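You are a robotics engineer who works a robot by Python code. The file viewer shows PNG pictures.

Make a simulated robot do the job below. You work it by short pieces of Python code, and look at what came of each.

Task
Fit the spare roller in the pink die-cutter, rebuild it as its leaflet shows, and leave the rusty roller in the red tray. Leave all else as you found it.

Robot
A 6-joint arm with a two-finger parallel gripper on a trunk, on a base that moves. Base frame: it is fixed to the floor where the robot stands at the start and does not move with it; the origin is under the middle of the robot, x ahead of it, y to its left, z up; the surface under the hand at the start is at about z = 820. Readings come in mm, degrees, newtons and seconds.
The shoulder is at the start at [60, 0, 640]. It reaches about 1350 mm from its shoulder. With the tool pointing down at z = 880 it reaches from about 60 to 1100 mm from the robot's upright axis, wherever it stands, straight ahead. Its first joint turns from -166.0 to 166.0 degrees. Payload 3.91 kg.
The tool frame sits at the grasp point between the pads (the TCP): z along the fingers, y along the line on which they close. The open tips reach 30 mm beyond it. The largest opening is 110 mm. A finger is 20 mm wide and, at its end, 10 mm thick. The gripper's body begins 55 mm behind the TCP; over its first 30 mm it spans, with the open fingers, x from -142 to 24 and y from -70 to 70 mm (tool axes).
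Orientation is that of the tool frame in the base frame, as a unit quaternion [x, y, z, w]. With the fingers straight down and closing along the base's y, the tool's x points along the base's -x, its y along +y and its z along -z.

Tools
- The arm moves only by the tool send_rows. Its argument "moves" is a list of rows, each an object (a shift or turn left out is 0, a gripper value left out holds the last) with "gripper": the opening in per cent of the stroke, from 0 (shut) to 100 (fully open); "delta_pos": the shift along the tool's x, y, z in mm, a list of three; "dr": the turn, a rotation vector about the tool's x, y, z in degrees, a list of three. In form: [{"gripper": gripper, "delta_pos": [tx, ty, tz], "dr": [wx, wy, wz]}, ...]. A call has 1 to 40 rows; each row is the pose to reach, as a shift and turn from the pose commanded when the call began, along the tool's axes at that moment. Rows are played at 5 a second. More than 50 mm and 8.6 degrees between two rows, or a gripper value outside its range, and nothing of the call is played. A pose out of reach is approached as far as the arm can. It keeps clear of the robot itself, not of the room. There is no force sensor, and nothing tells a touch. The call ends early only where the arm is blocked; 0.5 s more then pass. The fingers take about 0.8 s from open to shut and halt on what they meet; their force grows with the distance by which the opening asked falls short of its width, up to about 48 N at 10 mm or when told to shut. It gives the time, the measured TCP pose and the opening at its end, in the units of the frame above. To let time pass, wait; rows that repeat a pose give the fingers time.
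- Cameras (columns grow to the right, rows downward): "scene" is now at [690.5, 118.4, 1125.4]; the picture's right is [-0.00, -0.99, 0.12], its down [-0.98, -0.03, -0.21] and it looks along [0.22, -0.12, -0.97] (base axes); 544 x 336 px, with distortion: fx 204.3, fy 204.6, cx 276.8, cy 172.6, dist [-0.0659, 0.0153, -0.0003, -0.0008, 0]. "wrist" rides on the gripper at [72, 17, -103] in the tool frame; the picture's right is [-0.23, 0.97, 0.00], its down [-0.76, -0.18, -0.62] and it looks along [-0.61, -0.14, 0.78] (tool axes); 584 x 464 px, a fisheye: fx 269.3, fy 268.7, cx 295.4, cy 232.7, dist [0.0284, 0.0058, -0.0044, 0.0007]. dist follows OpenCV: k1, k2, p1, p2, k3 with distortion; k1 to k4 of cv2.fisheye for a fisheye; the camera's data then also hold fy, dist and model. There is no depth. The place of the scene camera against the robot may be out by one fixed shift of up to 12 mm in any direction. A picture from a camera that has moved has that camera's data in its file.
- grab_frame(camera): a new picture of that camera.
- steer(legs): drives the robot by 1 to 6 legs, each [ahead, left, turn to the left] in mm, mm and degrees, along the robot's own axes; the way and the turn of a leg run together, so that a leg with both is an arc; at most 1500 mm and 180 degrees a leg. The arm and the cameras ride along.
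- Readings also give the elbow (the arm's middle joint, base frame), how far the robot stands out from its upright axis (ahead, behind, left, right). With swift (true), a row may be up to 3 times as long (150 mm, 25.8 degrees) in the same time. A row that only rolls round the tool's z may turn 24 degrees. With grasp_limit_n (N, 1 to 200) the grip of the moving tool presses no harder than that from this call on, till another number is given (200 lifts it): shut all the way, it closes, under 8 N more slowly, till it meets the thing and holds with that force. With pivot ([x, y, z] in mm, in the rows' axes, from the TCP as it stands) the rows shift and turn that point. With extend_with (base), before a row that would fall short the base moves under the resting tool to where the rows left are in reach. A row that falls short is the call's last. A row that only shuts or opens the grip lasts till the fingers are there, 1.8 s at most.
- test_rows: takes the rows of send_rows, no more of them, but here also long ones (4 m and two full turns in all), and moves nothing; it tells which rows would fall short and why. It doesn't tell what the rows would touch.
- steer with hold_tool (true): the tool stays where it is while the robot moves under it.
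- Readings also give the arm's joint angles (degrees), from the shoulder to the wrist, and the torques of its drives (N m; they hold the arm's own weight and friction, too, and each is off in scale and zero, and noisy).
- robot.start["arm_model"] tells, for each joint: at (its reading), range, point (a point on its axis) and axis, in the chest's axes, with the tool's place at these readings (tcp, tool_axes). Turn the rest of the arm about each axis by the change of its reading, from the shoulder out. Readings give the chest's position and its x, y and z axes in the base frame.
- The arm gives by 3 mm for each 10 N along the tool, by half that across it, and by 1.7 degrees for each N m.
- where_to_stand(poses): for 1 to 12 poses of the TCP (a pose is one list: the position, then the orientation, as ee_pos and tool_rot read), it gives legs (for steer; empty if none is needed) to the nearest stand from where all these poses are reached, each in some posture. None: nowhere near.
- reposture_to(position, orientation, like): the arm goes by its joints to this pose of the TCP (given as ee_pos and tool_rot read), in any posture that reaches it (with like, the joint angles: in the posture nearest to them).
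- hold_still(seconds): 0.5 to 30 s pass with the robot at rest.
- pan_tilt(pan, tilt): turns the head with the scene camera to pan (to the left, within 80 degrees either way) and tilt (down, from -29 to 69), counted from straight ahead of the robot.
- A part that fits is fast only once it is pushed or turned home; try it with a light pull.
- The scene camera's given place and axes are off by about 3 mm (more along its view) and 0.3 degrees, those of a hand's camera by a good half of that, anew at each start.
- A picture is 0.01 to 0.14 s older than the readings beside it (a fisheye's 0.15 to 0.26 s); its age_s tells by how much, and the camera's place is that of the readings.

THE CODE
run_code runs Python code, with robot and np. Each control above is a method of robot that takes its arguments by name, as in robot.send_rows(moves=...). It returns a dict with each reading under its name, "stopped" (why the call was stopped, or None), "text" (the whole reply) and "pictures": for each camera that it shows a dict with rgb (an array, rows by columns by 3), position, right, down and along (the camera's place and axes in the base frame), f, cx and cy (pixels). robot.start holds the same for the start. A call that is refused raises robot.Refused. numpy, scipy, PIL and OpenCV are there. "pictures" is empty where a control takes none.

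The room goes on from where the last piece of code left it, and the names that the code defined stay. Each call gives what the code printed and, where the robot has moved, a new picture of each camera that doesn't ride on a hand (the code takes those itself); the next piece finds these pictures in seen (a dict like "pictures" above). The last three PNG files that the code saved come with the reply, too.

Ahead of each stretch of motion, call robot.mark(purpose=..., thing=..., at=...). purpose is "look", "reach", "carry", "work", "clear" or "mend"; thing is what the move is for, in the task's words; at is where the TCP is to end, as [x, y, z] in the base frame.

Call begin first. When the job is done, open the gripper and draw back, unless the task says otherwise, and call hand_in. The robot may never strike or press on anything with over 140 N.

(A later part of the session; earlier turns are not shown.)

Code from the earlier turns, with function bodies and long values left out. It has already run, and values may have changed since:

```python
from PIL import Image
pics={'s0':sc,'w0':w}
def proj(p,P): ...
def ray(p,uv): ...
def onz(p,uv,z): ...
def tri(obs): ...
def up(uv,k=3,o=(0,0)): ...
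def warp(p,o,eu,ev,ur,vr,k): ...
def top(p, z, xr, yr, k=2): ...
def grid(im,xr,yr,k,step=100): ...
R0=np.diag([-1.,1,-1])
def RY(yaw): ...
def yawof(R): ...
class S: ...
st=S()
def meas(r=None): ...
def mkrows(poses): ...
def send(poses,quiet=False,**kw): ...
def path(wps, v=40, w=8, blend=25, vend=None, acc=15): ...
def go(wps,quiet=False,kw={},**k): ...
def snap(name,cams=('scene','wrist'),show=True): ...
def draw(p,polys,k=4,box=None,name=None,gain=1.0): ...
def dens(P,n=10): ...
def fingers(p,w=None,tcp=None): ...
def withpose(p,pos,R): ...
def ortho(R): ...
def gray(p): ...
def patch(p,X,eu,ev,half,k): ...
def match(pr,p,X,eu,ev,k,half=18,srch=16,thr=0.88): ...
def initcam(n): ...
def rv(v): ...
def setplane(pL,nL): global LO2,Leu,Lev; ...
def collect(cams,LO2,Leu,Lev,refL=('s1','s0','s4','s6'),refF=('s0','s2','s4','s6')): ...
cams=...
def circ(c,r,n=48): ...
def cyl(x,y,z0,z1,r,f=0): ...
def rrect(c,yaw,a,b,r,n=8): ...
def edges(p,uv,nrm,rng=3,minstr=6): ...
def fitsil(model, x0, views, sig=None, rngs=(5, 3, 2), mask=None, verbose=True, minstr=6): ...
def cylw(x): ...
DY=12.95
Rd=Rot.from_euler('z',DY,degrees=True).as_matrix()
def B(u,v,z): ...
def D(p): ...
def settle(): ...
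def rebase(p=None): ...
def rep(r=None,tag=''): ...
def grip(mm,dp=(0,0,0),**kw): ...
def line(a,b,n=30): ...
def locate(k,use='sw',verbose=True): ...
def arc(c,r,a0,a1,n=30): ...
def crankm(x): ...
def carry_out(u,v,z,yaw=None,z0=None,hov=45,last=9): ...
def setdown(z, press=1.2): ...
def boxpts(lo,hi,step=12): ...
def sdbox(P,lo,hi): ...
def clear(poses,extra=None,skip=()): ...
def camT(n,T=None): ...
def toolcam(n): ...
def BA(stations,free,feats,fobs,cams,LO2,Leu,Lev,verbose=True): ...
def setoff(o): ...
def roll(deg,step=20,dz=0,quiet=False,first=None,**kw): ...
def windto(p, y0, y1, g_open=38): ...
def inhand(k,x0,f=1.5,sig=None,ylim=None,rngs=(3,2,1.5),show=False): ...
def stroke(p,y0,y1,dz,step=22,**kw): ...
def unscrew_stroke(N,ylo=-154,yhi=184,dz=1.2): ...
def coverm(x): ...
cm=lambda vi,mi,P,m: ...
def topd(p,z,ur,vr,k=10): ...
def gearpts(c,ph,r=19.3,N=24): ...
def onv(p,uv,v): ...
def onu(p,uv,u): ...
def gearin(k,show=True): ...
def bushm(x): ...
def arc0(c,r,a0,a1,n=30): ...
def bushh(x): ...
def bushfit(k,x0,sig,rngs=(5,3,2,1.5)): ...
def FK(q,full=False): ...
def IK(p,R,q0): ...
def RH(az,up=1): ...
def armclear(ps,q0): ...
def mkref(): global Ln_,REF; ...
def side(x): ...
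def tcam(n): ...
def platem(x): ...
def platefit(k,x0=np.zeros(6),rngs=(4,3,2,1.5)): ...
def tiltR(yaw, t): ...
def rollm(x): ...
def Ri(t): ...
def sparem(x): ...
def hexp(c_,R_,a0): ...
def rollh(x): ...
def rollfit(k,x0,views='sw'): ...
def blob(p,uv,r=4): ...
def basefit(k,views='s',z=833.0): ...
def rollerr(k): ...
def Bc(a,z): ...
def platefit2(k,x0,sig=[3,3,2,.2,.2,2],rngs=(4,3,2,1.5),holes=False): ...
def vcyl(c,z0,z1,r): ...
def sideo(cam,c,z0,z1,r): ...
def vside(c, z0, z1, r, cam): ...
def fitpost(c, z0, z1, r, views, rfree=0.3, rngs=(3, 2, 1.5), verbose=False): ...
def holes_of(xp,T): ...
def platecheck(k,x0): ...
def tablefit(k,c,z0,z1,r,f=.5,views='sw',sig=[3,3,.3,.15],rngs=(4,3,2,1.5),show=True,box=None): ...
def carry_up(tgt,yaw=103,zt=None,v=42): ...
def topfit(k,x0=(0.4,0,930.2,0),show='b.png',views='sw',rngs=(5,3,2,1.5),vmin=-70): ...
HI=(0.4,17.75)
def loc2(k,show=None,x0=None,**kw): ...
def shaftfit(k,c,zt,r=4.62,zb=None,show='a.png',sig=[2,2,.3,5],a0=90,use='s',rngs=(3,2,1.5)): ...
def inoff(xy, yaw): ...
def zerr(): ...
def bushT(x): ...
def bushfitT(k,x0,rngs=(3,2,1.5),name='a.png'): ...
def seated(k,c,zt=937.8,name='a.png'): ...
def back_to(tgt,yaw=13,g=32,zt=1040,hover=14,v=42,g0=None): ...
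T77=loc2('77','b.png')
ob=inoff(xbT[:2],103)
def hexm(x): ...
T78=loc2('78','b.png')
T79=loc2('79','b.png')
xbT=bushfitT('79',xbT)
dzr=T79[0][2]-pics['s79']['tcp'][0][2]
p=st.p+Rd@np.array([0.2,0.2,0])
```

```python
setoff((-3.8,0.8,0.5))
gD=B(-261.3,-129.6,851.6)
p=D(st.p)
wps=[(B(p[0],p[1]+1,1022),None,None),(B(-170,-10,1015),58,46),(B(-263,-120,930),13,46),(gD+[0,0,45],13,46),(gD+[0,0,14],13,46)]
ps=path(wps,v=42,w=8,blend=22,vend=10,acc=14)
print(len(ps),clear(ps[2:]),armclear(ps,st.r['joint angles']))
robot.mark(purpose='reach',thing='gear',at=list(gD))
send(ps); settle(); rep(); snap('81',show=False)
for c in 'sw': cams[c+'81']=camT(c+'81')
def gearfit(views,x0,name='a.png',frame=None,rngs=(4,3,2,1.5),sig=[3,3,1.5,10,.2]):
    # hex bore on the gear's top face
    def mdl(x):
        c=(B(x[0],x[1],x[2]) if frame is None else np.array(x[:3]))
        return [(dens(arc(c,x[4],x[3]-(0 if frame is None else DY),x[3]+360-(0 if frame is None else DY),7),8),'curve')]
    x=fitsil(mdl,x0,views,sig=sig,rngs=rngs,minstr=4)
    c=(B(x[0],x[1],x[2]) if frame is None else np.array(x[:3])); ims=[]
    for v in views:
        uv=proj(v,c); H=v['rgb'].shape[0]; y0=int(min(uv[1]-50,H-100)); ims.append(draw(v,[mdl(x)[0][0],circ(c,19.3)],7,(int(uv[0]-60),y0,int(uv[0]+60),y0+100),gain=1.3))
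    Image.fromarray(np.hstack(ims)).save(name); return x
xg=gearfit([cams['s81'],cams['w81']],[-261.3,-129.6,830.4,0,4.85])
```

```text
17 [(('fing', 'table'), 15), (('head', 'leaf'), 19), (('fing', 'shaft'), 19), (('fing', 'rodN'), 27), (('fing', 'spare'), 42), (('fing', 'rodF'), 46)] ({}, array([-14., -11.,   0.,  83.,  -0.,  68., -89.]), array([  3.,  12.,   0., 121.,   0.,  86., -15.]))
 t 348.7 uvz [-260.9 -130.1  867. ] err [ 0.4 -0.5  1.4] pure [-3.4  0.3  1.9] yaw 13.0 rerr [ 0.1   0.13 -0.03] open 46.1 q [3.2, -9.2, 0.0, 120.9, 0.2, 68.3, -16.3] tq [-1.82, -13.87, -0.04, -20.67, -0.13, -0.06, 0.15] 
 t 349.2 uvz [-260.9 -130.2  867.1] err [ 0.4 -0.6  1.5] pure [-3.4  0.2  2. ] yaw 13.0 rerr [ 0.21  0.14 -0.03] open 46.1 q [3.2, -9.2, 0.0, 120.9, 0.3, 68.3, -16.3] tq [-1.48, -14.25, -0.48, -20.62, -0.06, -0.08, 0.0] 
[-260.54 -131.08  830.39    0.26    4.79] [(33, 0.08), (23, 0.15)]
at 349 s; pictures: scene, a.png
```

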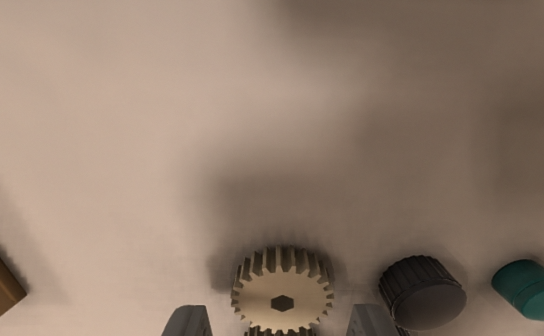

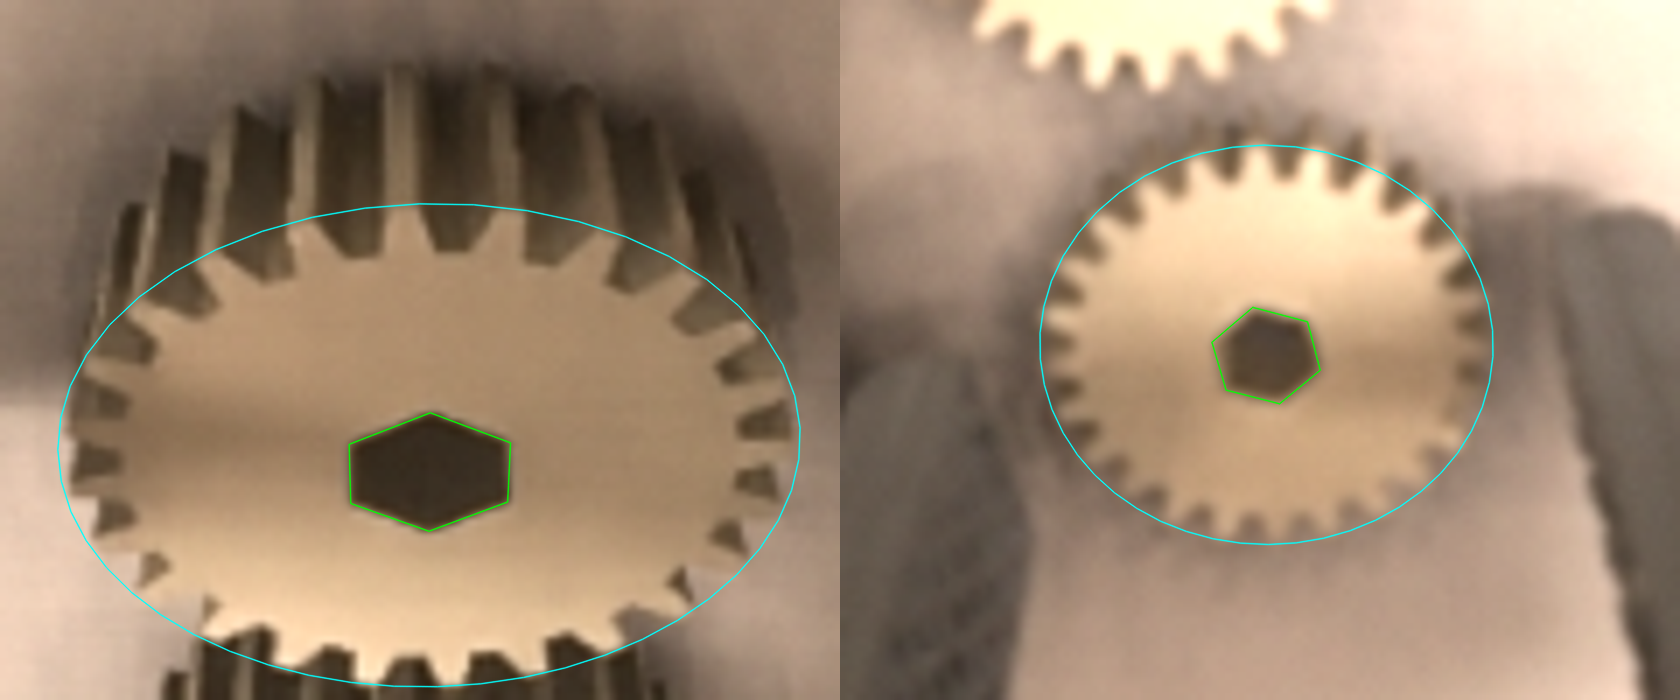

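```python
rebase()
go([(B(-260.6,-131.0,858),None,None),(B(-260.6,-131.0,851.8),None,None)],v=8,acc=8,blend=3)
send([(st.p,st.R,0)],grasp_limit_n=42)
setoff((-2.3,0.6,1.3))
hg=np.array([[19*np.cos(a),19*np.sin(a),c] for a in np.arange(0,6.28,.5) for c in(21,32)],float)
p=D(st.p)
wps=[(B(p[0]-2,p[1]+3,p[2]+55),None,None),(B(-262,-95,975),20,None),(B(-170,-35,1035),58,None),(B(-12,-17.5,1042),103,None),(B(0.3,-17.5,1028),103,None)]
ps=path(wps,v=42,w=8,blend=30,vend=8,acc=12)
print(len(ps),clear(ps[2:-2],extra=hg),armclear(ps,st.r['joint angles']))
robot.mark(purpose='carry',thing='gear',at=list(B(0.4,-17.75,969)))
send(ps); settle(); rep(); snap('82'); T82=loc2('82',None)
def gearhand(k,x0): return gearfit([toolcam('s'+k),toolcam('w'+k)],x0,frame='tool',sig=[2,1,1.5,10,.05])
xg=gearhand('82',[0,0,-21.3,0,4.79])
```

```text
t 350.0 uvz [-259.  -131.   850.5] err [ 1.6 -0.1 -1.3] pure [-1.8  0.2  0.7] yaw 13.0 rerr [ 0.1   0.13 -0.03] open 46.1 q [3.4, -8.5, 0.0, 122.0, 0.2, 66.4, -16.4] tq [-1.65, -14.75, -0.18, -20.07, -0.12, -0.14, 0.02] 
 t 351.1 uvz [-259.3 -130.8  851.1] err [ 1.3  0.2 -0.7] pure [-2.1  0.4  1.3] yaw 13.0 rerr [ 0.2   0.25 -0.03] open 34.1 q [3.3, -8.4, 0.0, 121.9, 0.2, 66.5, -16.3] tq [-1.48, -15.19, 0.09, -19.78, -0.06, -0.15, 0.02] 
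18 [(('held', 'shaft'), 15), (('fing', 'shaft'), 17), (('head', 'leaf'), 22), (('held', 'rodN'), 50), (('fing', 'rodN'), 56), (('held', 'spare'), 61)] ({}, array([-11., -12.,   0.,  80.,  -0.,  68., -92.]), array([  3.,  12.,   0., 121.,   0.,  89., -16.]))
 t 356.0 uvz [   0.6  -19.6 1028.8] err [ 0.3 -2.1  0.8] pure [-2.  -1.5  2.1] yaw 102.9 rerr [-0.09  0.07 -0.09] open 34.1 q [-11.2, 12.0, 0.0, 80.0, -0.1, 87.8, -91.7] tq [-1.25, -36.22, -0.07, -20.89, 0.04, 0.03, 0.0] 
 t 356.5 uvz [   0.7  -19.6 1028.7] err [ 0.4 -2.1  0.7] pure [-1.9 -1.5  2. ] yaw 102.9 rerr [-0.09  0.07 -0.09] open 34.1 q [-11.2, 12.0, 0.0, 80.0, -0.1, 87.8, -91.7] tq [-1.67, -36.37, -0.02, -20.88, 0.01, 0.01, 0.09] 
[  0.03  -0.5  930.46  -0.08] [(432, 0.16), (209, 0.22)]
loc2 82 [   1.09  -19.11 1028.44]
[ -1.31   0.15 -21.62   2.4    4.79] [0, (23, 0.18)]
at 356 s; pictures: scene, s.png, w.png, a.png
```

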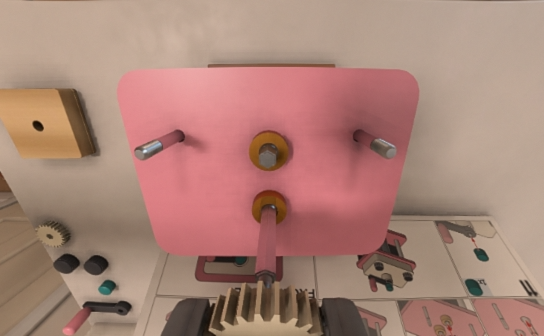

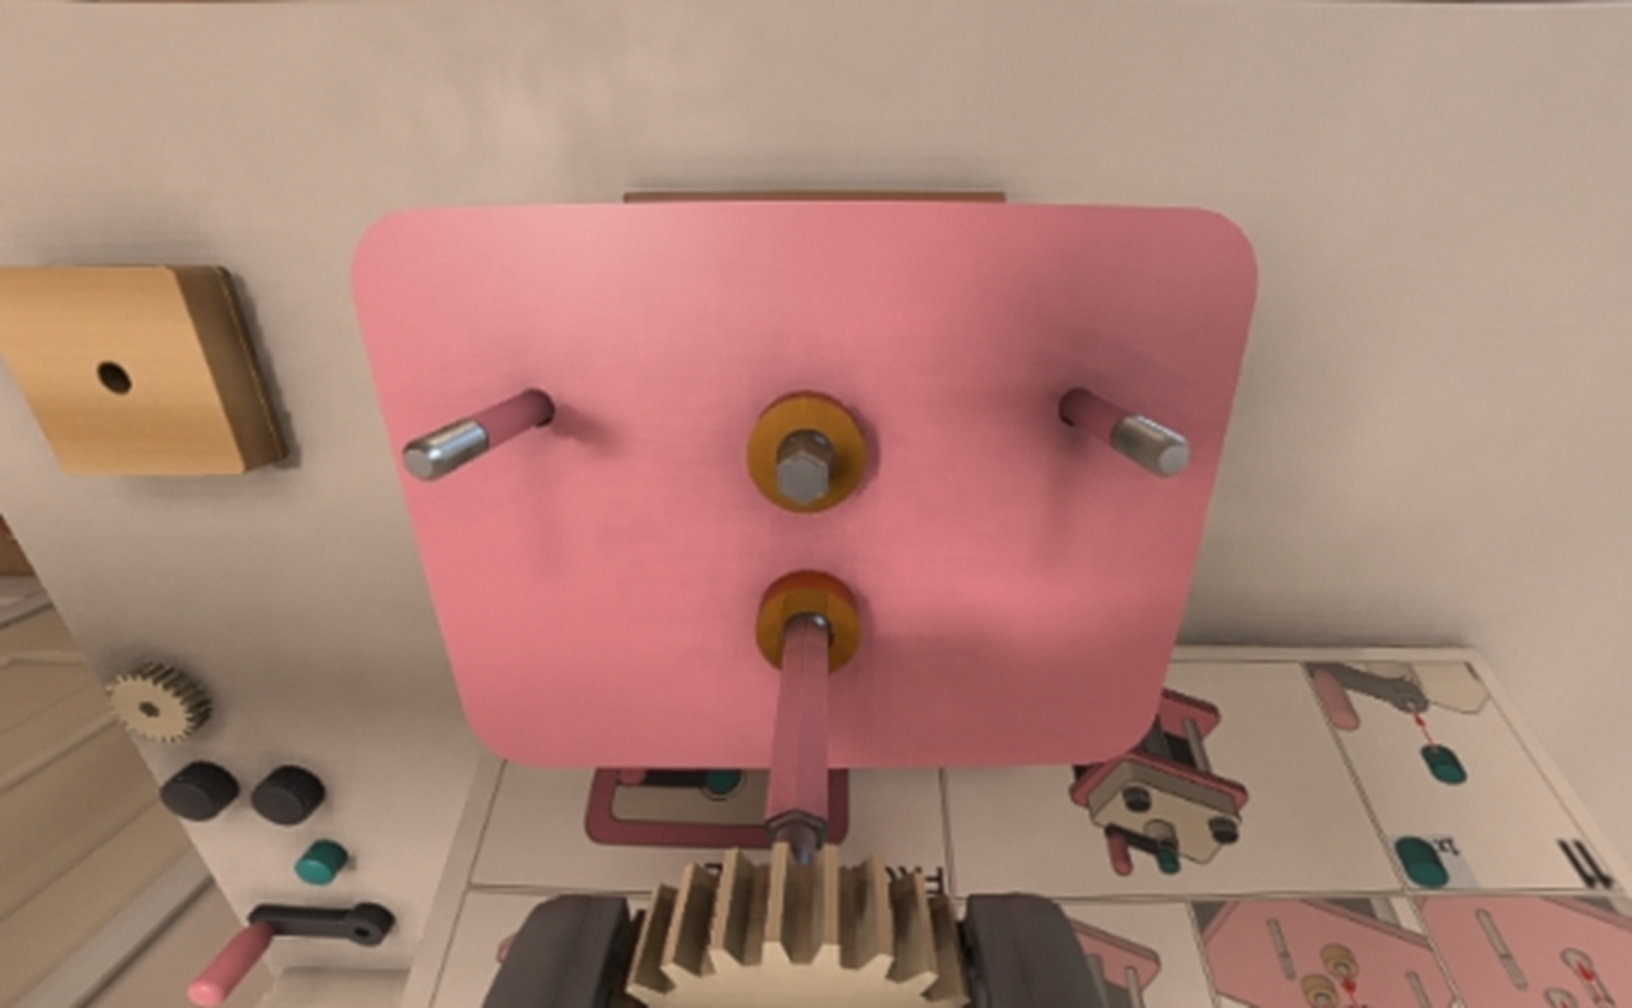

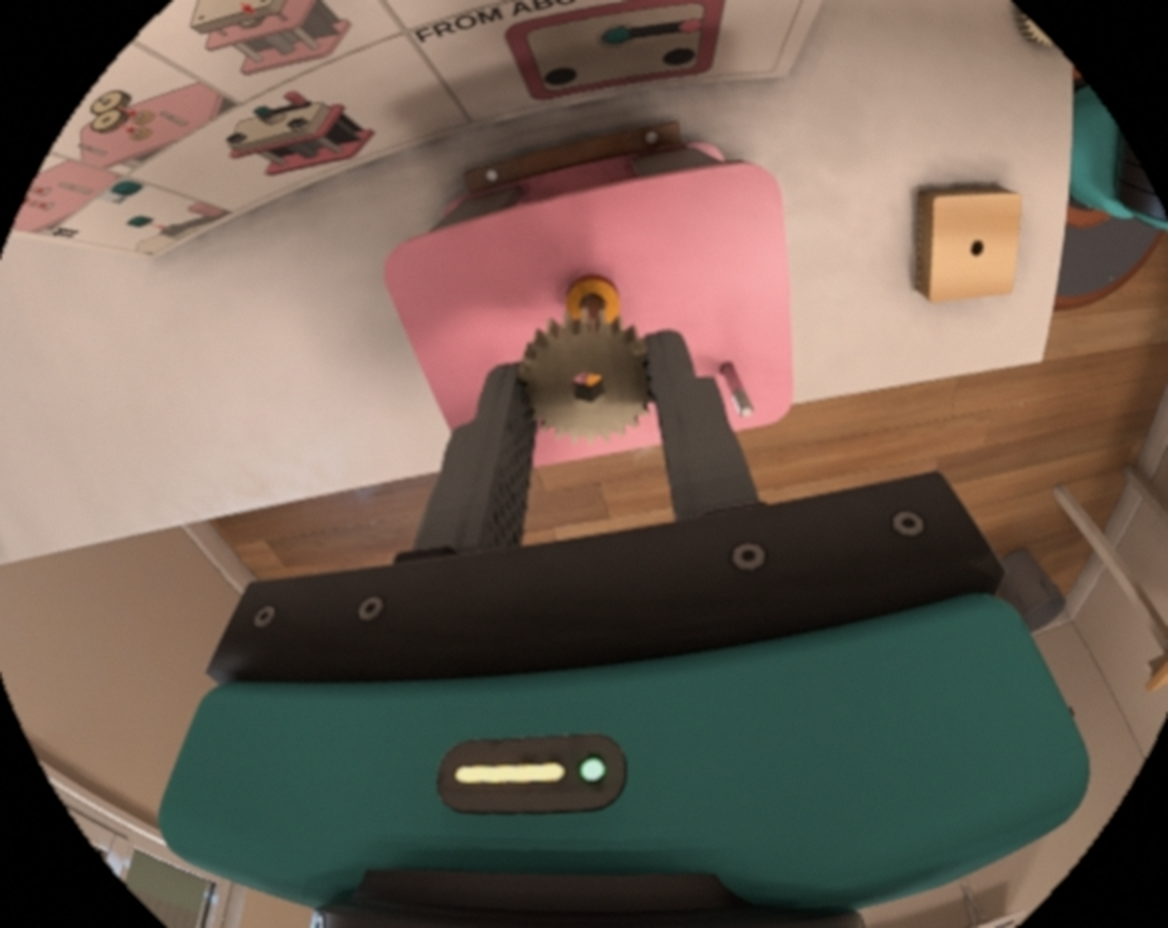

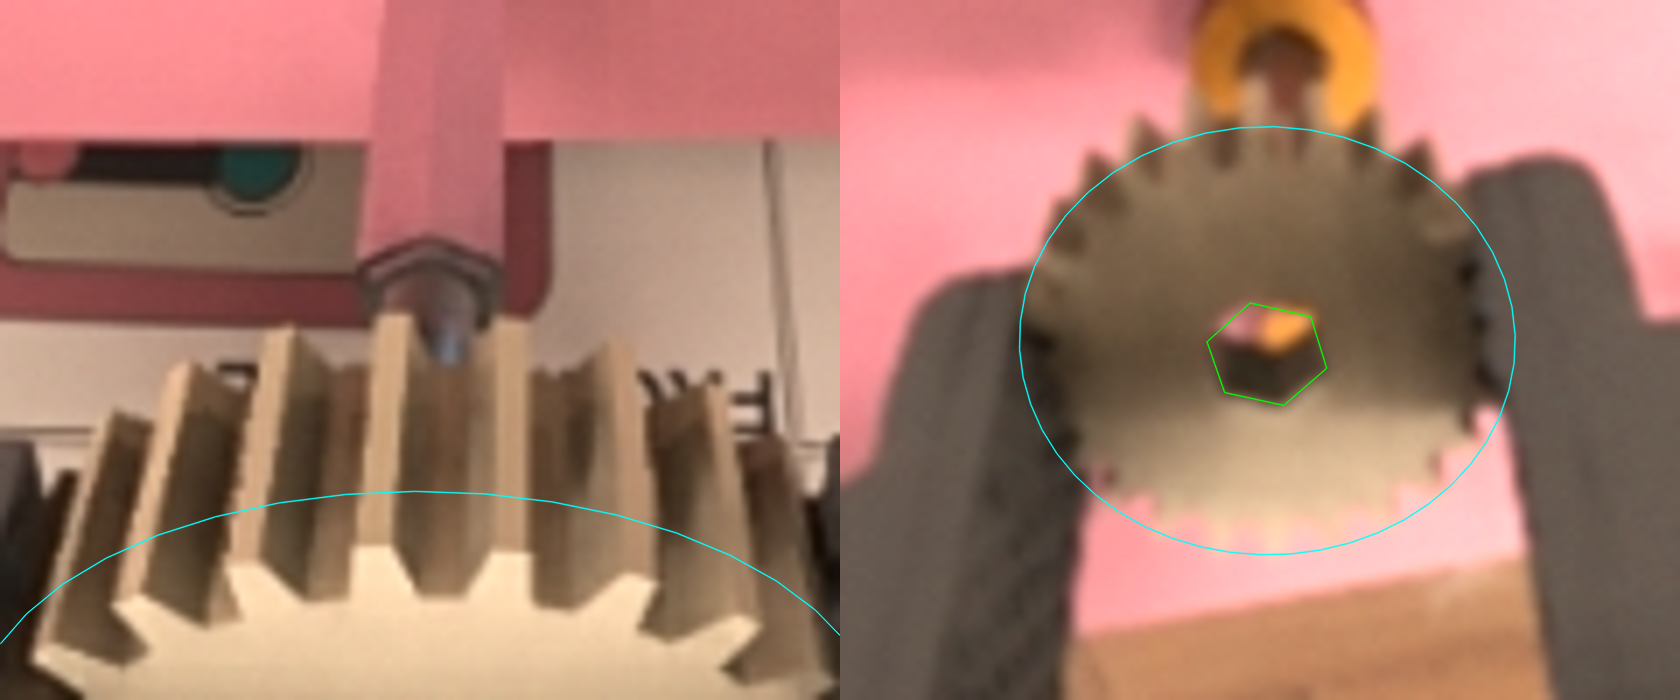

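```python
def teeth(rt,rr,wt,wr,ph):
    pts=[]
    for k in range(24):
        a=ph+15*k
        for r_,w_ in((rr,-wr),(rt,-wt),(rt,wt),(rr,wr)):
            t=np.radians(a+w_); pts.append([r_*np.cos(t),r_*np.sin(t),0])
    pts.append(pts[0]); return np.array(pts)
def m81(x): return [(B(x[0],x[1],x[2])+teeth(*x[3:8])@Rd.T,'curve'),(hexp(B(x[0],x[1],x[2]),4.79,x[8]),'curve')]
xt81=fitsil(m81,[-260.54,-131.08,830.39,18.8,16.0,1.8,4.2,3.7,0.26],[cams['s81'],cams['w81']],sig=[1,1,1,.5,.5,1,1,2,3],rngs=(3,2,1.5),minstr=4)
TE=xt81[3:7]; PH=xt81[7]-xt81[8]
def gearm(x):
    c=np.array([x[0],x[1],x[2]-5]); Rr=rv([0,x[4],0])@rv([0,0,x[3]]); f=lambda P:c+P@Rr.T
    a=np.radians(np.arange(7)*60.); hx=dens(4.79*np.stack([np.cos(a),np.sin(a),0*a],1),8)
    return [(f(teeth(*TE,PH)+[0,0,5]),'curve'),(f(hx+[0,0,5]),'curve'),(f(teeth(*TE,PH)-[0,0,5.1]),'curve')]
def gearhand(k,x0,rngs=(4,3,2,1.5),sig=[2,1,1.5,4,2],hexo=True):
    tv=[toolcam('s'+k),toolcam('w'+k)]
    def mk(vi,mi,P,m):
        r=np.hypot(P[:,0]-x0[0],P[:,1]-x0[1])
        if mi==0: return (np.abs(P[:,1])<13.5)&((m[:,1]<333) if vi==0 else True)&((P[:,0]>0) if vi==0 else True)
        if mi==1: return np.full(len(P),vi==1 and hexo)
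        return (np.abs(P[:,1])<12)&(r>TE[0]-.25)&((P[:,0]>0) if vi==0 else (P[:,0]<0))
    x=fitsil(gearm,x0,tv,sig=sig,rngs=rngs,minstr=4,mask=mk)
    pol=[m[0] for m in gearm(x)]
    a=draw(tv[0],pol,8,(205,265,325,336),gain=1.2); b=draw(tv[1],pol,10,(246,150,342,226),gain=1.3); Image.fromarray(np.vstack([a,b])).save('a.png')
    return x
for ph in(0,): xg=gearhand('82',[-1.5,0.1,-20.6,ph,0])
Image.fromarray(np.hstack([draw(cams['s81'],[m[0] for m in m81(xt81)],7,(222,236,342,336)),draw(cams['w81'],[m[0] for m in m81(xt81)],7,(235,135,355,235))])).save('b.png')
```

```text
[-260.6  -131.09  830.36   19.08   16.21    2.12    4.7     4.28    0.32] [(234, 0.13), (33, 0.08), (168, 0.17), (23, 0.18)]
[ -2.15   0.18 -20.16   0.27   0.28] [(87, 0.16), 0, 0, (88, 0.32), (22, 0.25), (13, 0.36)]
at 356 s; pictures: a.png, b.png
```

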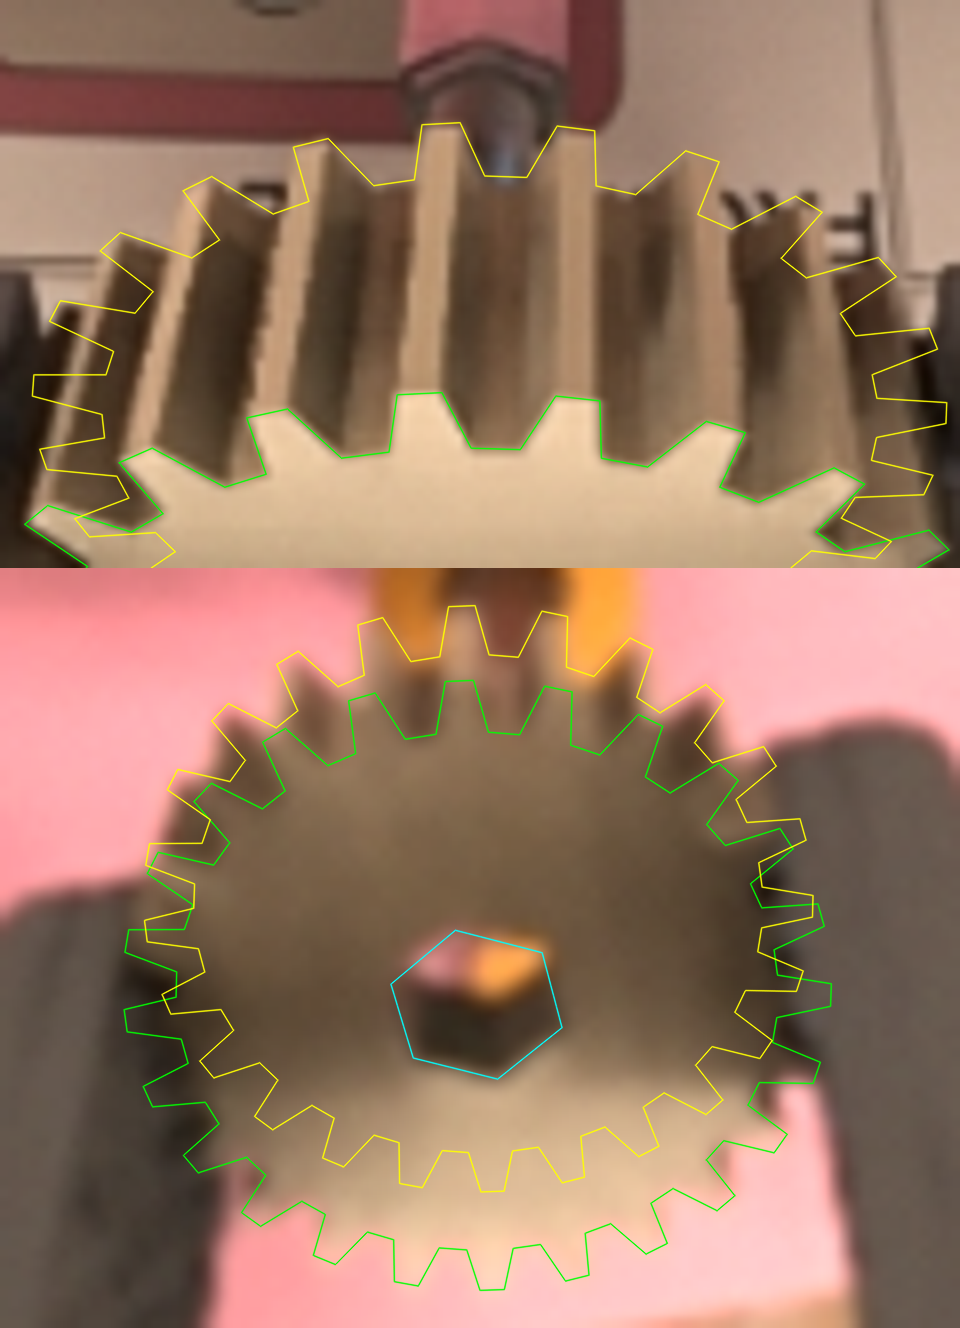

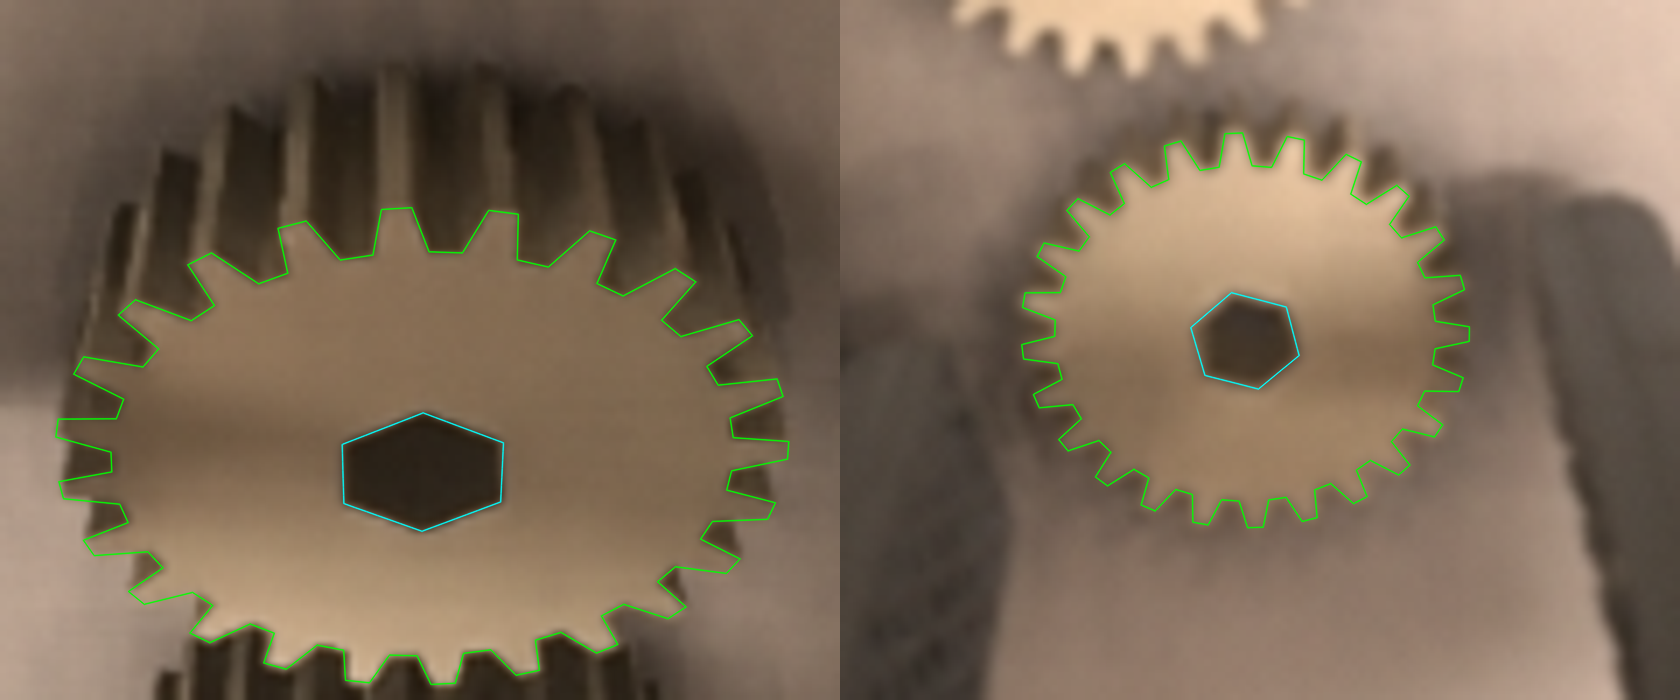

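```python
def drm(x):
    u,v,z,a=x[:4]; c=B(u,v,z); hb=hexp(B(0.4*0+x[4],-17.75,945),4.62,a); ht=hexp(c,4.62,a)
    f=lambda zz,an:(B(x[4],-17.75,945)+(c-B(x[4],-17.75,945))*(zz-945)/(z-945))+arc((0,0,0),4.62,an,an,1)[0]
    return [(dens(arc(c,4.62,a-60,a+60,3),8),'curve'),(line(f(955,a),f(z-1,a)),'curve'),(line(f(955,a-60),f(z-1,a-60)),'curve'),(line(f(955,a+60),f(z-1,a+60)),'curve'),
            (circ(B(u,v,z+x[5]),1.45),'curve'),(cyl(c[0],c[1],z+1,z+x[5]-1,2.5,.1),'hull')]
vs=[cams['s82'],cams['w77'],cams['w78'],cams['w79']]
xd=fitsil(drm,[0.3,-17.9,984.2,90,0.3,8.3],vs,sig=[1.5,1.5,1.5,5,1,1],rngs=(3,2,1.5),minstr=1.5,mask=lambda vi,mi,P,m:np.full(len(P),(mi<4) if vi==0 else (mi==4)))
ims=[]
for v in vs:
    uv=proj(v,B(*xd[:3])); ims.append(draw(v,[m[0] for m in drm(xd)[:5]]+[hexp(B(*xd[:3]),4.62,xd[3])],9,(int(uv[0]-22),int(uv[1]-45),int(uv[0]+22),int(uv[1]+30)),gain=1.3))
Image.fromarray(np.hstack(ims)).save('a.png')
print(D(T82[0])[:2]+inoff(xg[:2],103))
```

```text
[  0.02 -17.55 984.28  90.87   0.15   7.83] [(12, 0.13), (22, 0.24), (23, 0.15), (23, 0.12), 0, 0, 0, 0, 0, 0, (10, 0.12), 0, 0, 0, 0, 0, (9, 0.19), 0, 0, 0, 0, 0, (12, 0.23), 0]
[  0.91529525 -21.26417527]
at 356 s; pictures: a.png
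```

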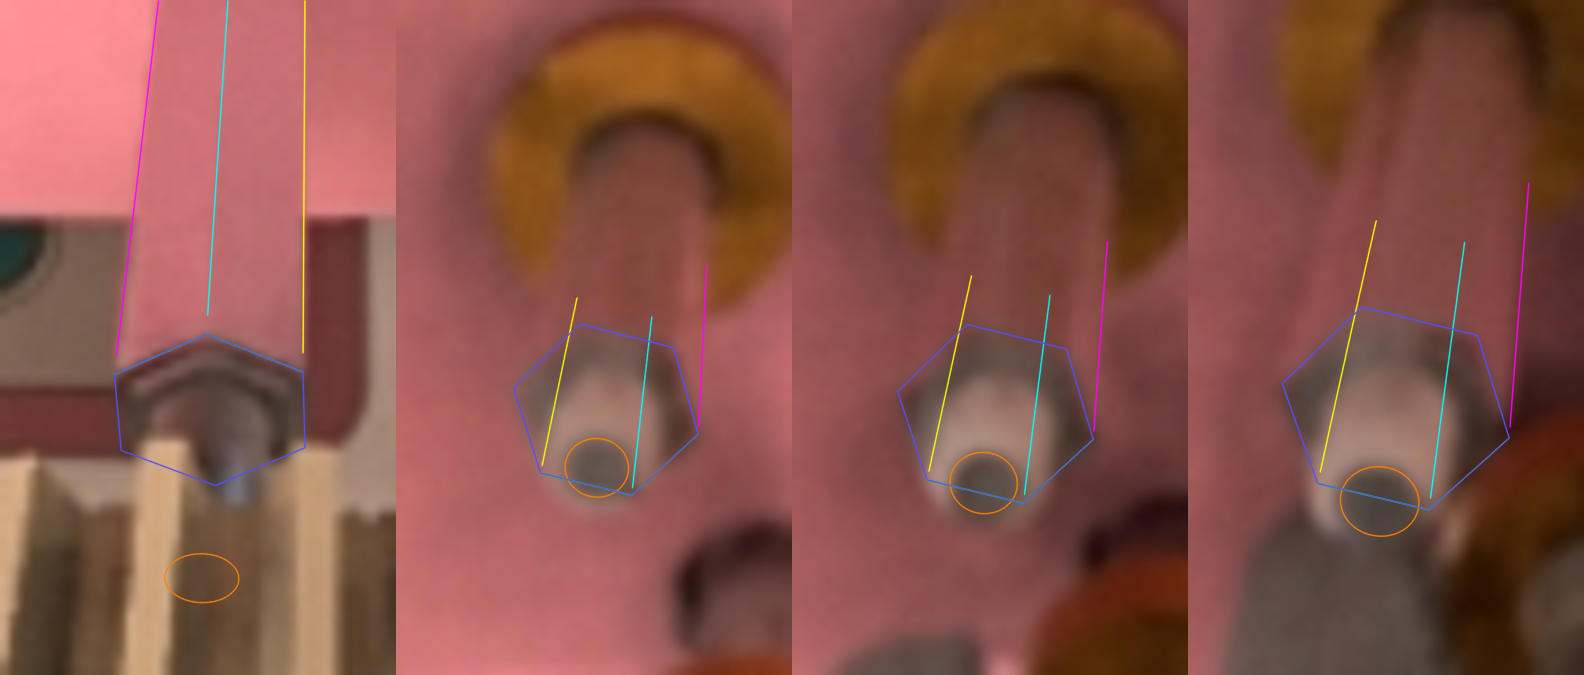

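```python
robot.mark(purpose='work',thing='gear',at=list(B(0.3,-15.5,968)))
rebase(T82[0]); og=inoff(xg[:2],103); t=np.array([0.02,-17.55])-og
R_=RY(103.5)
send([(B(*t,z),R_,0) for z in(1026,1023,1020,1017)])
settle(); rep(); snap('83',show=False); T83=loc2('83',None)
xg=gearhand('83',xg,hexo=False)
def gearat(T,xg):
    c=T[0]+T[1]@R0.T@np.array([xg[0],xg[1],xg[2]-10.1]); return D(c).round(2)
print('gear bottom centre',gearat(T83,xg),'angle',yawof(T83[1])-DY+xg[3])
```

```text
t 357.6 uvz [  -1.   -14.5 1016.4] err [-1.2  0.9 -0.6] pure [-2.7 -0.1  1.1] yaw 103.4 rerr [-0.16 -0.02 -0.1 ] open 34.1 q [-11.6, 11.9, 0.0, 81.4, -0.1, 86.6, -91.8] tq [-1.54, -36.68, 0.2, -21.35, -0.01, 0.05, -0.03] 
 t 358.1 uvz [  -1.2  -14.6 1016.6] err [-1.4  0.8 -0.4] pure [-2.9 -0.2  1.3] yaw 103.4 rerr [-0.16 -0.02 -0.1 ] open 34.1 q [-11.6, 11.9, 0.0, 81.4, -0.1, 86.6, -91.8] tq [-1.79, -35.14, -0.05, -21.78, 0.09, 0.07, -0.01] 
[ -0.86  -0.14 929.91  -0.12] [(455, 0.25), (227, 0.24)]
loc2 83 [   0.07  -14.42 1016.89]
[ -2.24   0.2  -20.14   0.25   0.51] [(87, 0.13), 0, (10, 0.29), (81, 0.29), 0, (6, 0.45)]
gear bottom centre [ -0.12 -16.74 986.66] angle 90.6990171699556
at 358 s; pictures: scene, a.png
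```

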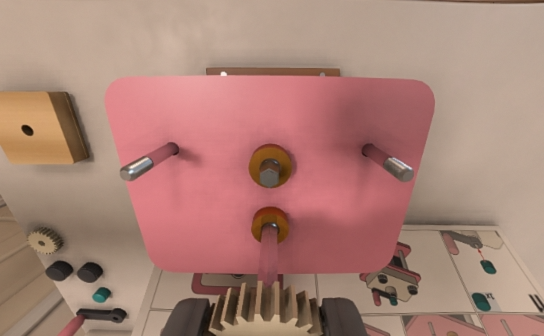

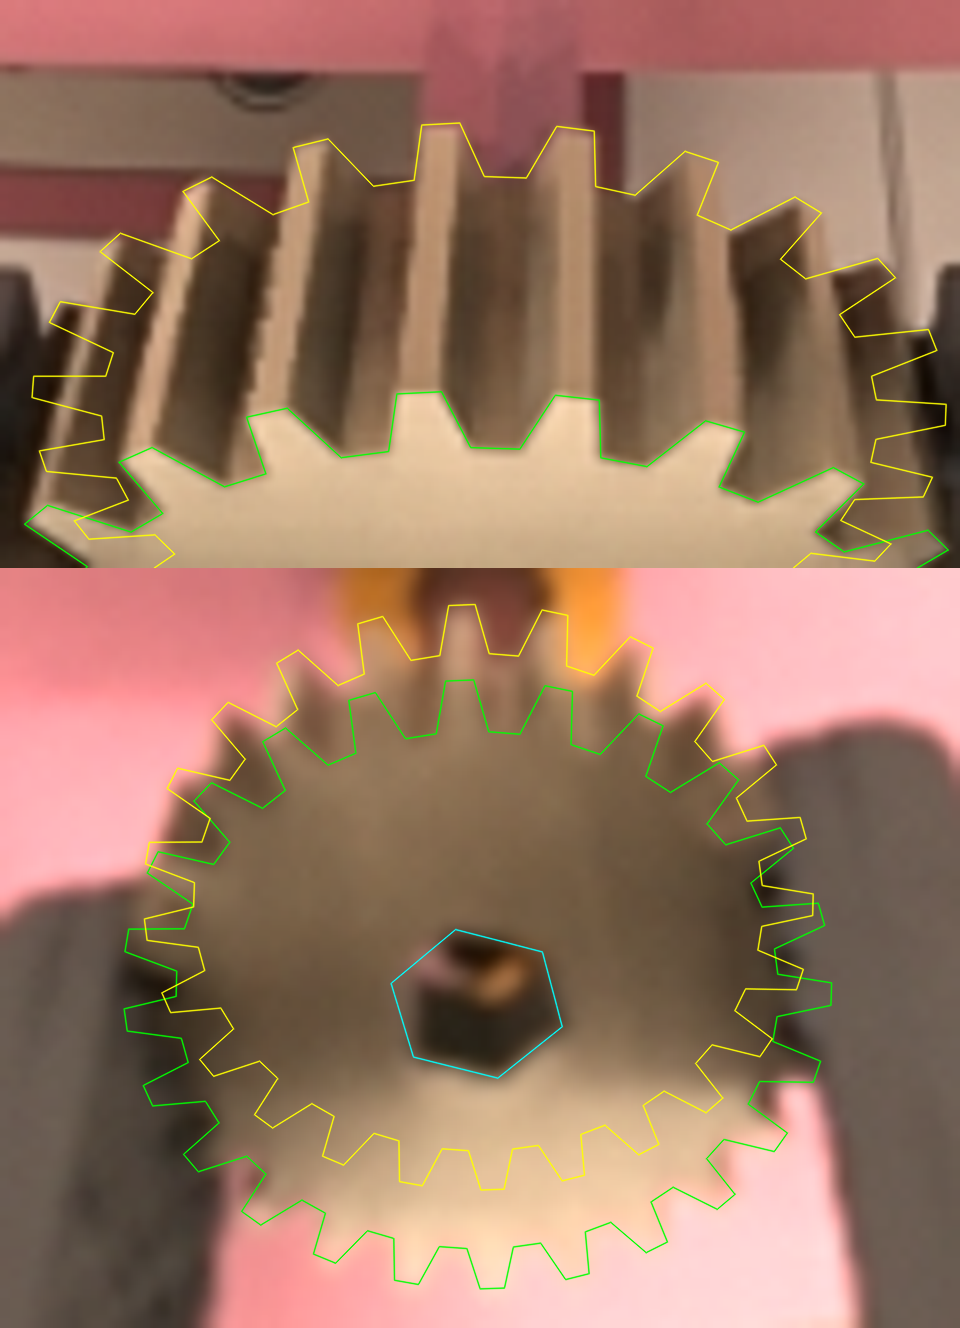

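```python
rebase(T83[0]); dzr=T83[0][2]-pics['s83']['tcp'][0][2]
p=st.p+Rd@np.array([0.15,-0.7,0])
send([(p+[0,0,-z],st.R,0) for z in(0.4,1.5,3,5)])
settle(); rep(); snap('84',show=False); T84=loc2('84',None)
xg=gearhand('84',xg,hexo=False)
print('gear bottom centre',gearat(T84,xg),'angle',yawof(T84[1])-DY+xg[3])
```

```text
t 359.2 uvz [  -0.3  -15.1 1011.7] err [-0.5  0.  -0.2] pure [-2.1  0.   1.4] yaw 103.4 rerr [-0.16 -0.02 -0.1 ] open 34.1 q [-11.5, 11.9, 0.0, 82.0, -0.1, 86.0, -91.9] tq [-1.16, -35.84, -0.33, -22.1, -0.05, 0.12, -0.09] 
 t 359.7 uvz [  -0.3  -15.2 1011.8] err [-0.5 -0.1 -0.1] pure [-2.2 -0.1  1.5] yaw 103.4 rerr [-0.16 -0.02 -0.1 ] open 34.1 q [-11.5, 11.9, 0.0, 82.0, -0.1, 86.0, -91.9] tq [-1.49, -36.2, -0.87, -21.46, 0.07, 0.14, 0.03] 
[  0.66  -0.09 930.06  -0.12] [(467, 0.24), (229, 0.23)]
loc2 84 [  -0.57  -15.08 1011.94]
[ -2.21   0.2  -20.05   0.26   0.75] [(88, 0.14), 0, (13, 0.23), (84, 0.27), 0, (7, 0.15)]
gear bottom centre [ -0.76 -17.37 981.8 ] angle 90.70805725148072
at 360 s; pictures: scene, a.png
```

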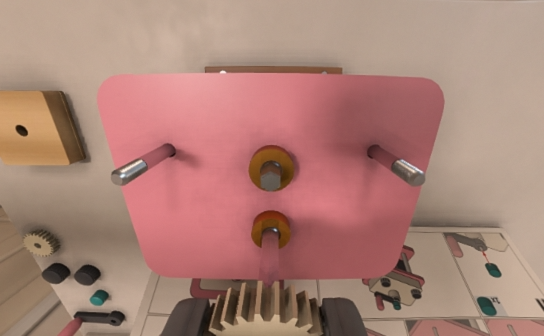

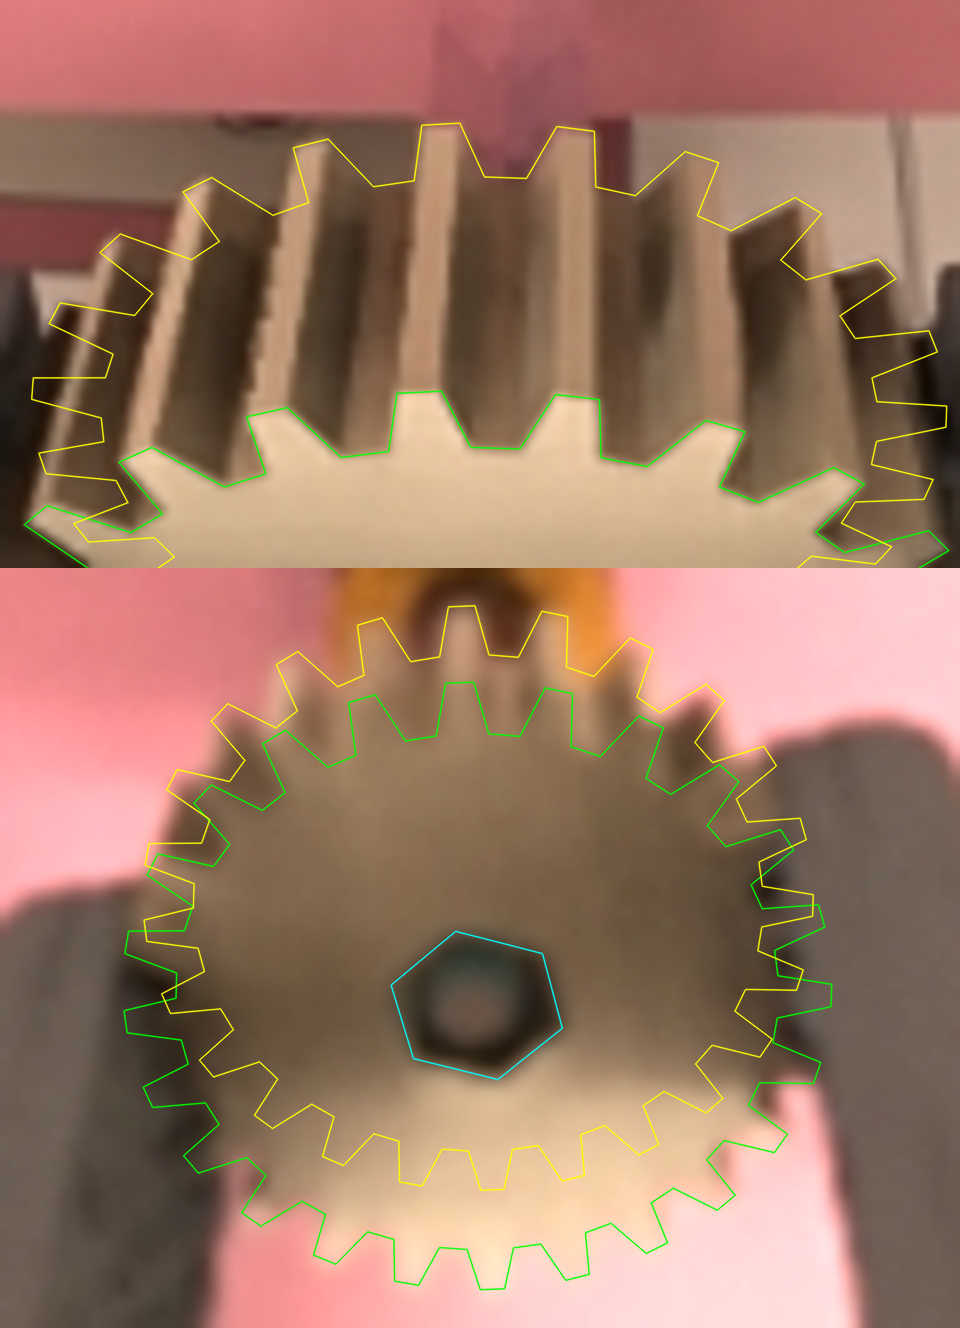

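```python
rebase(T84[0]); dzr=T84[0][2]-pics['s84']['tcp'][0][2]
og=inoff(xg[:2],103.4); t=np.array([0.1,-17.6])-og
go([(B(*t,996),None,None)],v=5,acc=4)
if zerr()+dzr<3 and st.r['joint torques'][3]<-18.5:
    go([(B(t[0]+.2,t[1],967.3),None,None)],v=6,acc=5,vend=2)
settle(); rep(); snap('85',show=False); T85=loc2('85',None)
xg=gearhand('85',xg,hexo=False)
print('gear bottom centre',gearat(T85,xg),'angle',yawof(T85[1])-DY+xg[3])
```

```text
t 360.9 uvz [  1.4 -16.  995.1] err [ 1.1 -0.6 -0.9] pure [-1.3 -0.6  0.8] yaw 103.4 rerr [-0.16 -0.02 -0.1 ] open 34.1 q [-11.5, 11.9, 0.0, 83.6, -0.1, 84.3, -91.9] tq [-2.09, -35.29, -0.28, -21.05, -0.03, 0.01, 0.05] 
 t 362.4 uvz [ -0.7 -15.1 967.7] err [-1.2  0.3  0.4] pure [-3.6  0.3  2.1] yaw 103.4 rerr [-0.16 -0.02 -0.1 ] open 34.1 q [-11.5, 12.0, 0.0, 86.3, -0.1, 81.5, -91.9] tq [-0.82, -33.91, -0.7, -20.69, -0.06, 0.06, -0.02] 
 t 362.9 uvz [ -0.6 -15.  967.7] err [-1.1  0.4  0.4] pure [-3.5  0.4  2.1] yaw 103.4 rerr [-0.16 -0.02 -0.1 ] open 34.1 q [-11.5, 12.1, 0.0, 86.3, -0.1, 81.6, -91.9] tq [-1.07, -34.21, 0.24, -20.43, -0.03, -0.01, 0.06] 
[ -0.31   0.62 929.28  -0.06] [(343, 0.12), (142, 0.33)]
loc2 85 [  0.13 -15.63 968.62]
[ -2.12   0.22 -20.11   0.14   0.41] [(87, 0.13), 0, (13, 0.13), (67, 0.28), 0, (8, 0.2)]
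gear bottom centre [ -0.08 -17.83 938.42] angle 90.58752704852265
at 363 s; pictures: scene, a.png
```

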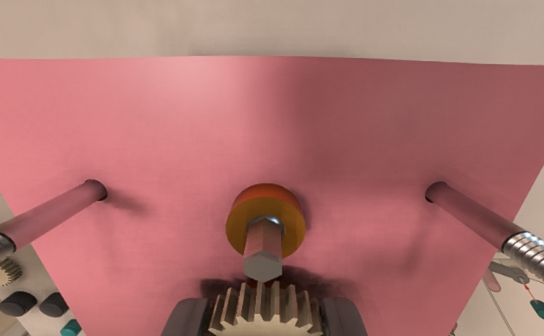

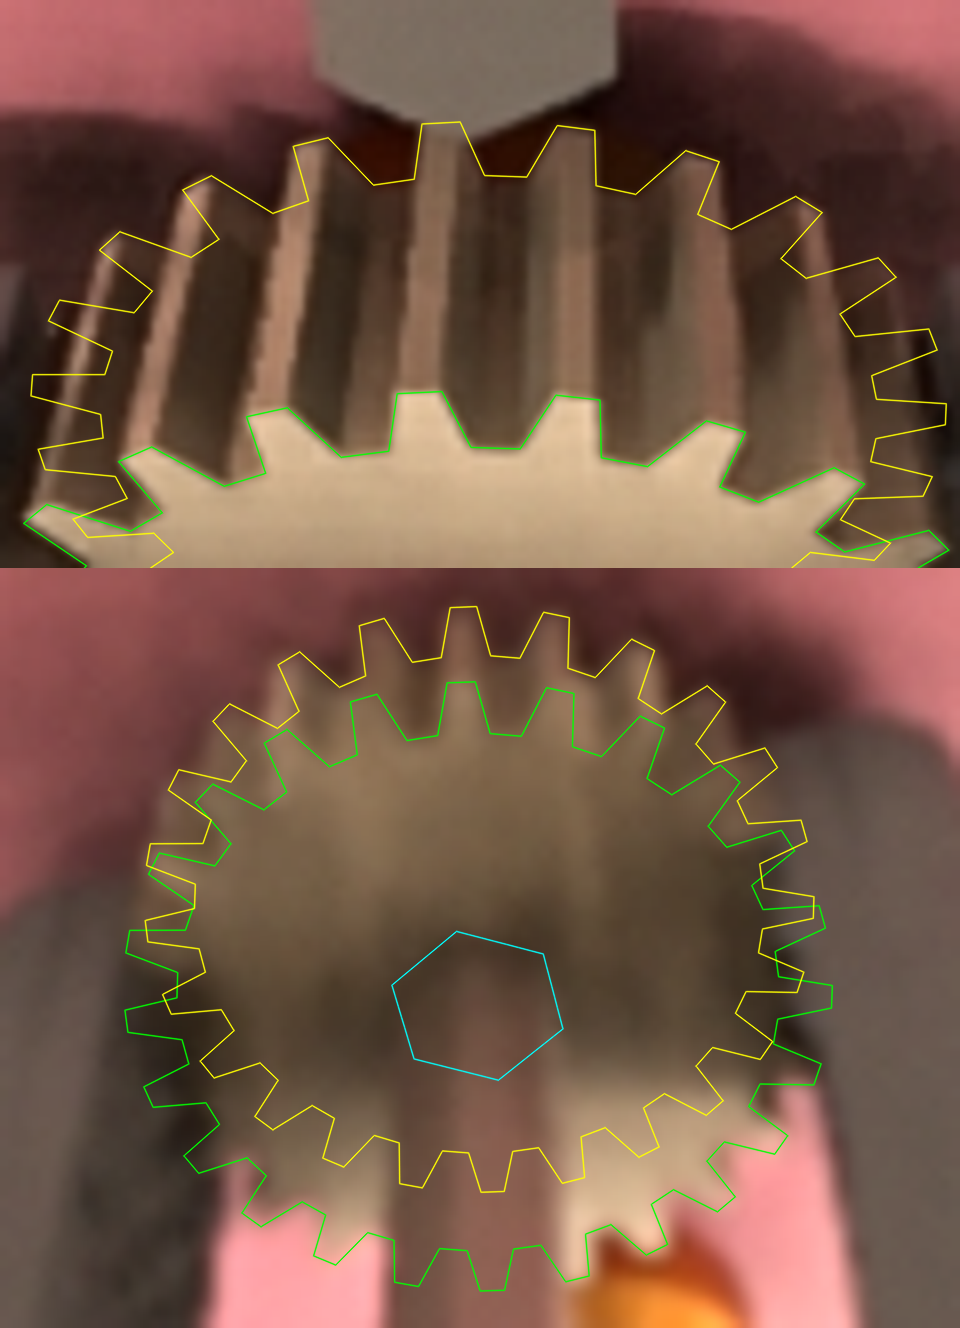

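```python
xg2=fitsil(lambda x:m81(np.r_[x[:3],TE,x[3]+PH,x[3]]),[-305.8,-130.5,830.36,0],[cams['w81']],sig=[2,2,.05,4],rngs=(4,3,2,1.5),minstr=4)
robot.mark(purpose='clear',thing='gear',at=list(B(0.4,-16,1045)))
grip(46,dp=(0,0,0.3))
setoff((-4.0,0.5,1.0))
gI=B(xg2[0],xg2[1],851.6); p=D(st.p)
wps=[(B(p[0],p[1],1050),None,None),(B(-170,-35,1040),58,46),(B(-295,-120,935),13,46),(gI+[0,0,45],13,46),(gI,13,46)]
ps=path(wps,v=42,w=8,blend=22,vend=7,acc=14)
print(len(ps),clear(ps[2:-2]),armclear(ps,st.r['joint angles']))
robot.mark(purpose='reach',thing='gear',at=list(gI))
send(ps)
e=D(meas()[0])-D(gI); print(e)
snap('86')
```

```text
[-304.85 -130.34  830.37    0.71] [(199, 0.13), (27, 0.07)]
 t 363.5 uvz [  0.4 -15.8 966.7] err [-0.1 -0.4 -0.9] pure [-2.5 -0.4  0.8] yaw 103.4 rerr [-0.09  0.07 -0.1 ] open 45.9 q [-11.4, 12.1, 0.0, 86.3, -0.1, 81.6, -92.0] tq [-1.32, -36.13, -0.12, -20.79, -0.11, 0.04, 0.02] 
19 [(('fing', 'table'), 22), (('fing', 'shaft'), 24), (('head', 'leaf'), 54), (('fing', 'rodN'), 58), (('fing', 'rodF'), 60), (('fing', 'spare'), 66)] ({}, array([-12., -14.,   0.,  79.,  -0.,  67., -92.]), array([  5.,  12.,   0., 126.,   0.,  89., -17.]))
 t 368.5 uvz [-304.  -131.2  851.5] err [ 0.8 -0.8 -0.1] pure [-3.2 -0.3  0.9] yaw 13.1 rerr [0.09 0.24 0.1 ] open 45.9 q [4.9, -12.7, 0.0, 125.7, 0.1, 67.1, -18.2] tq [-2.28, -10.58, -1.04, -20.07, -0.07, -0.1, 0.03] 
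[ 0.83 -0.81 -0.1 ]
at 368 s; pictures: scene, s.png, w.png
```

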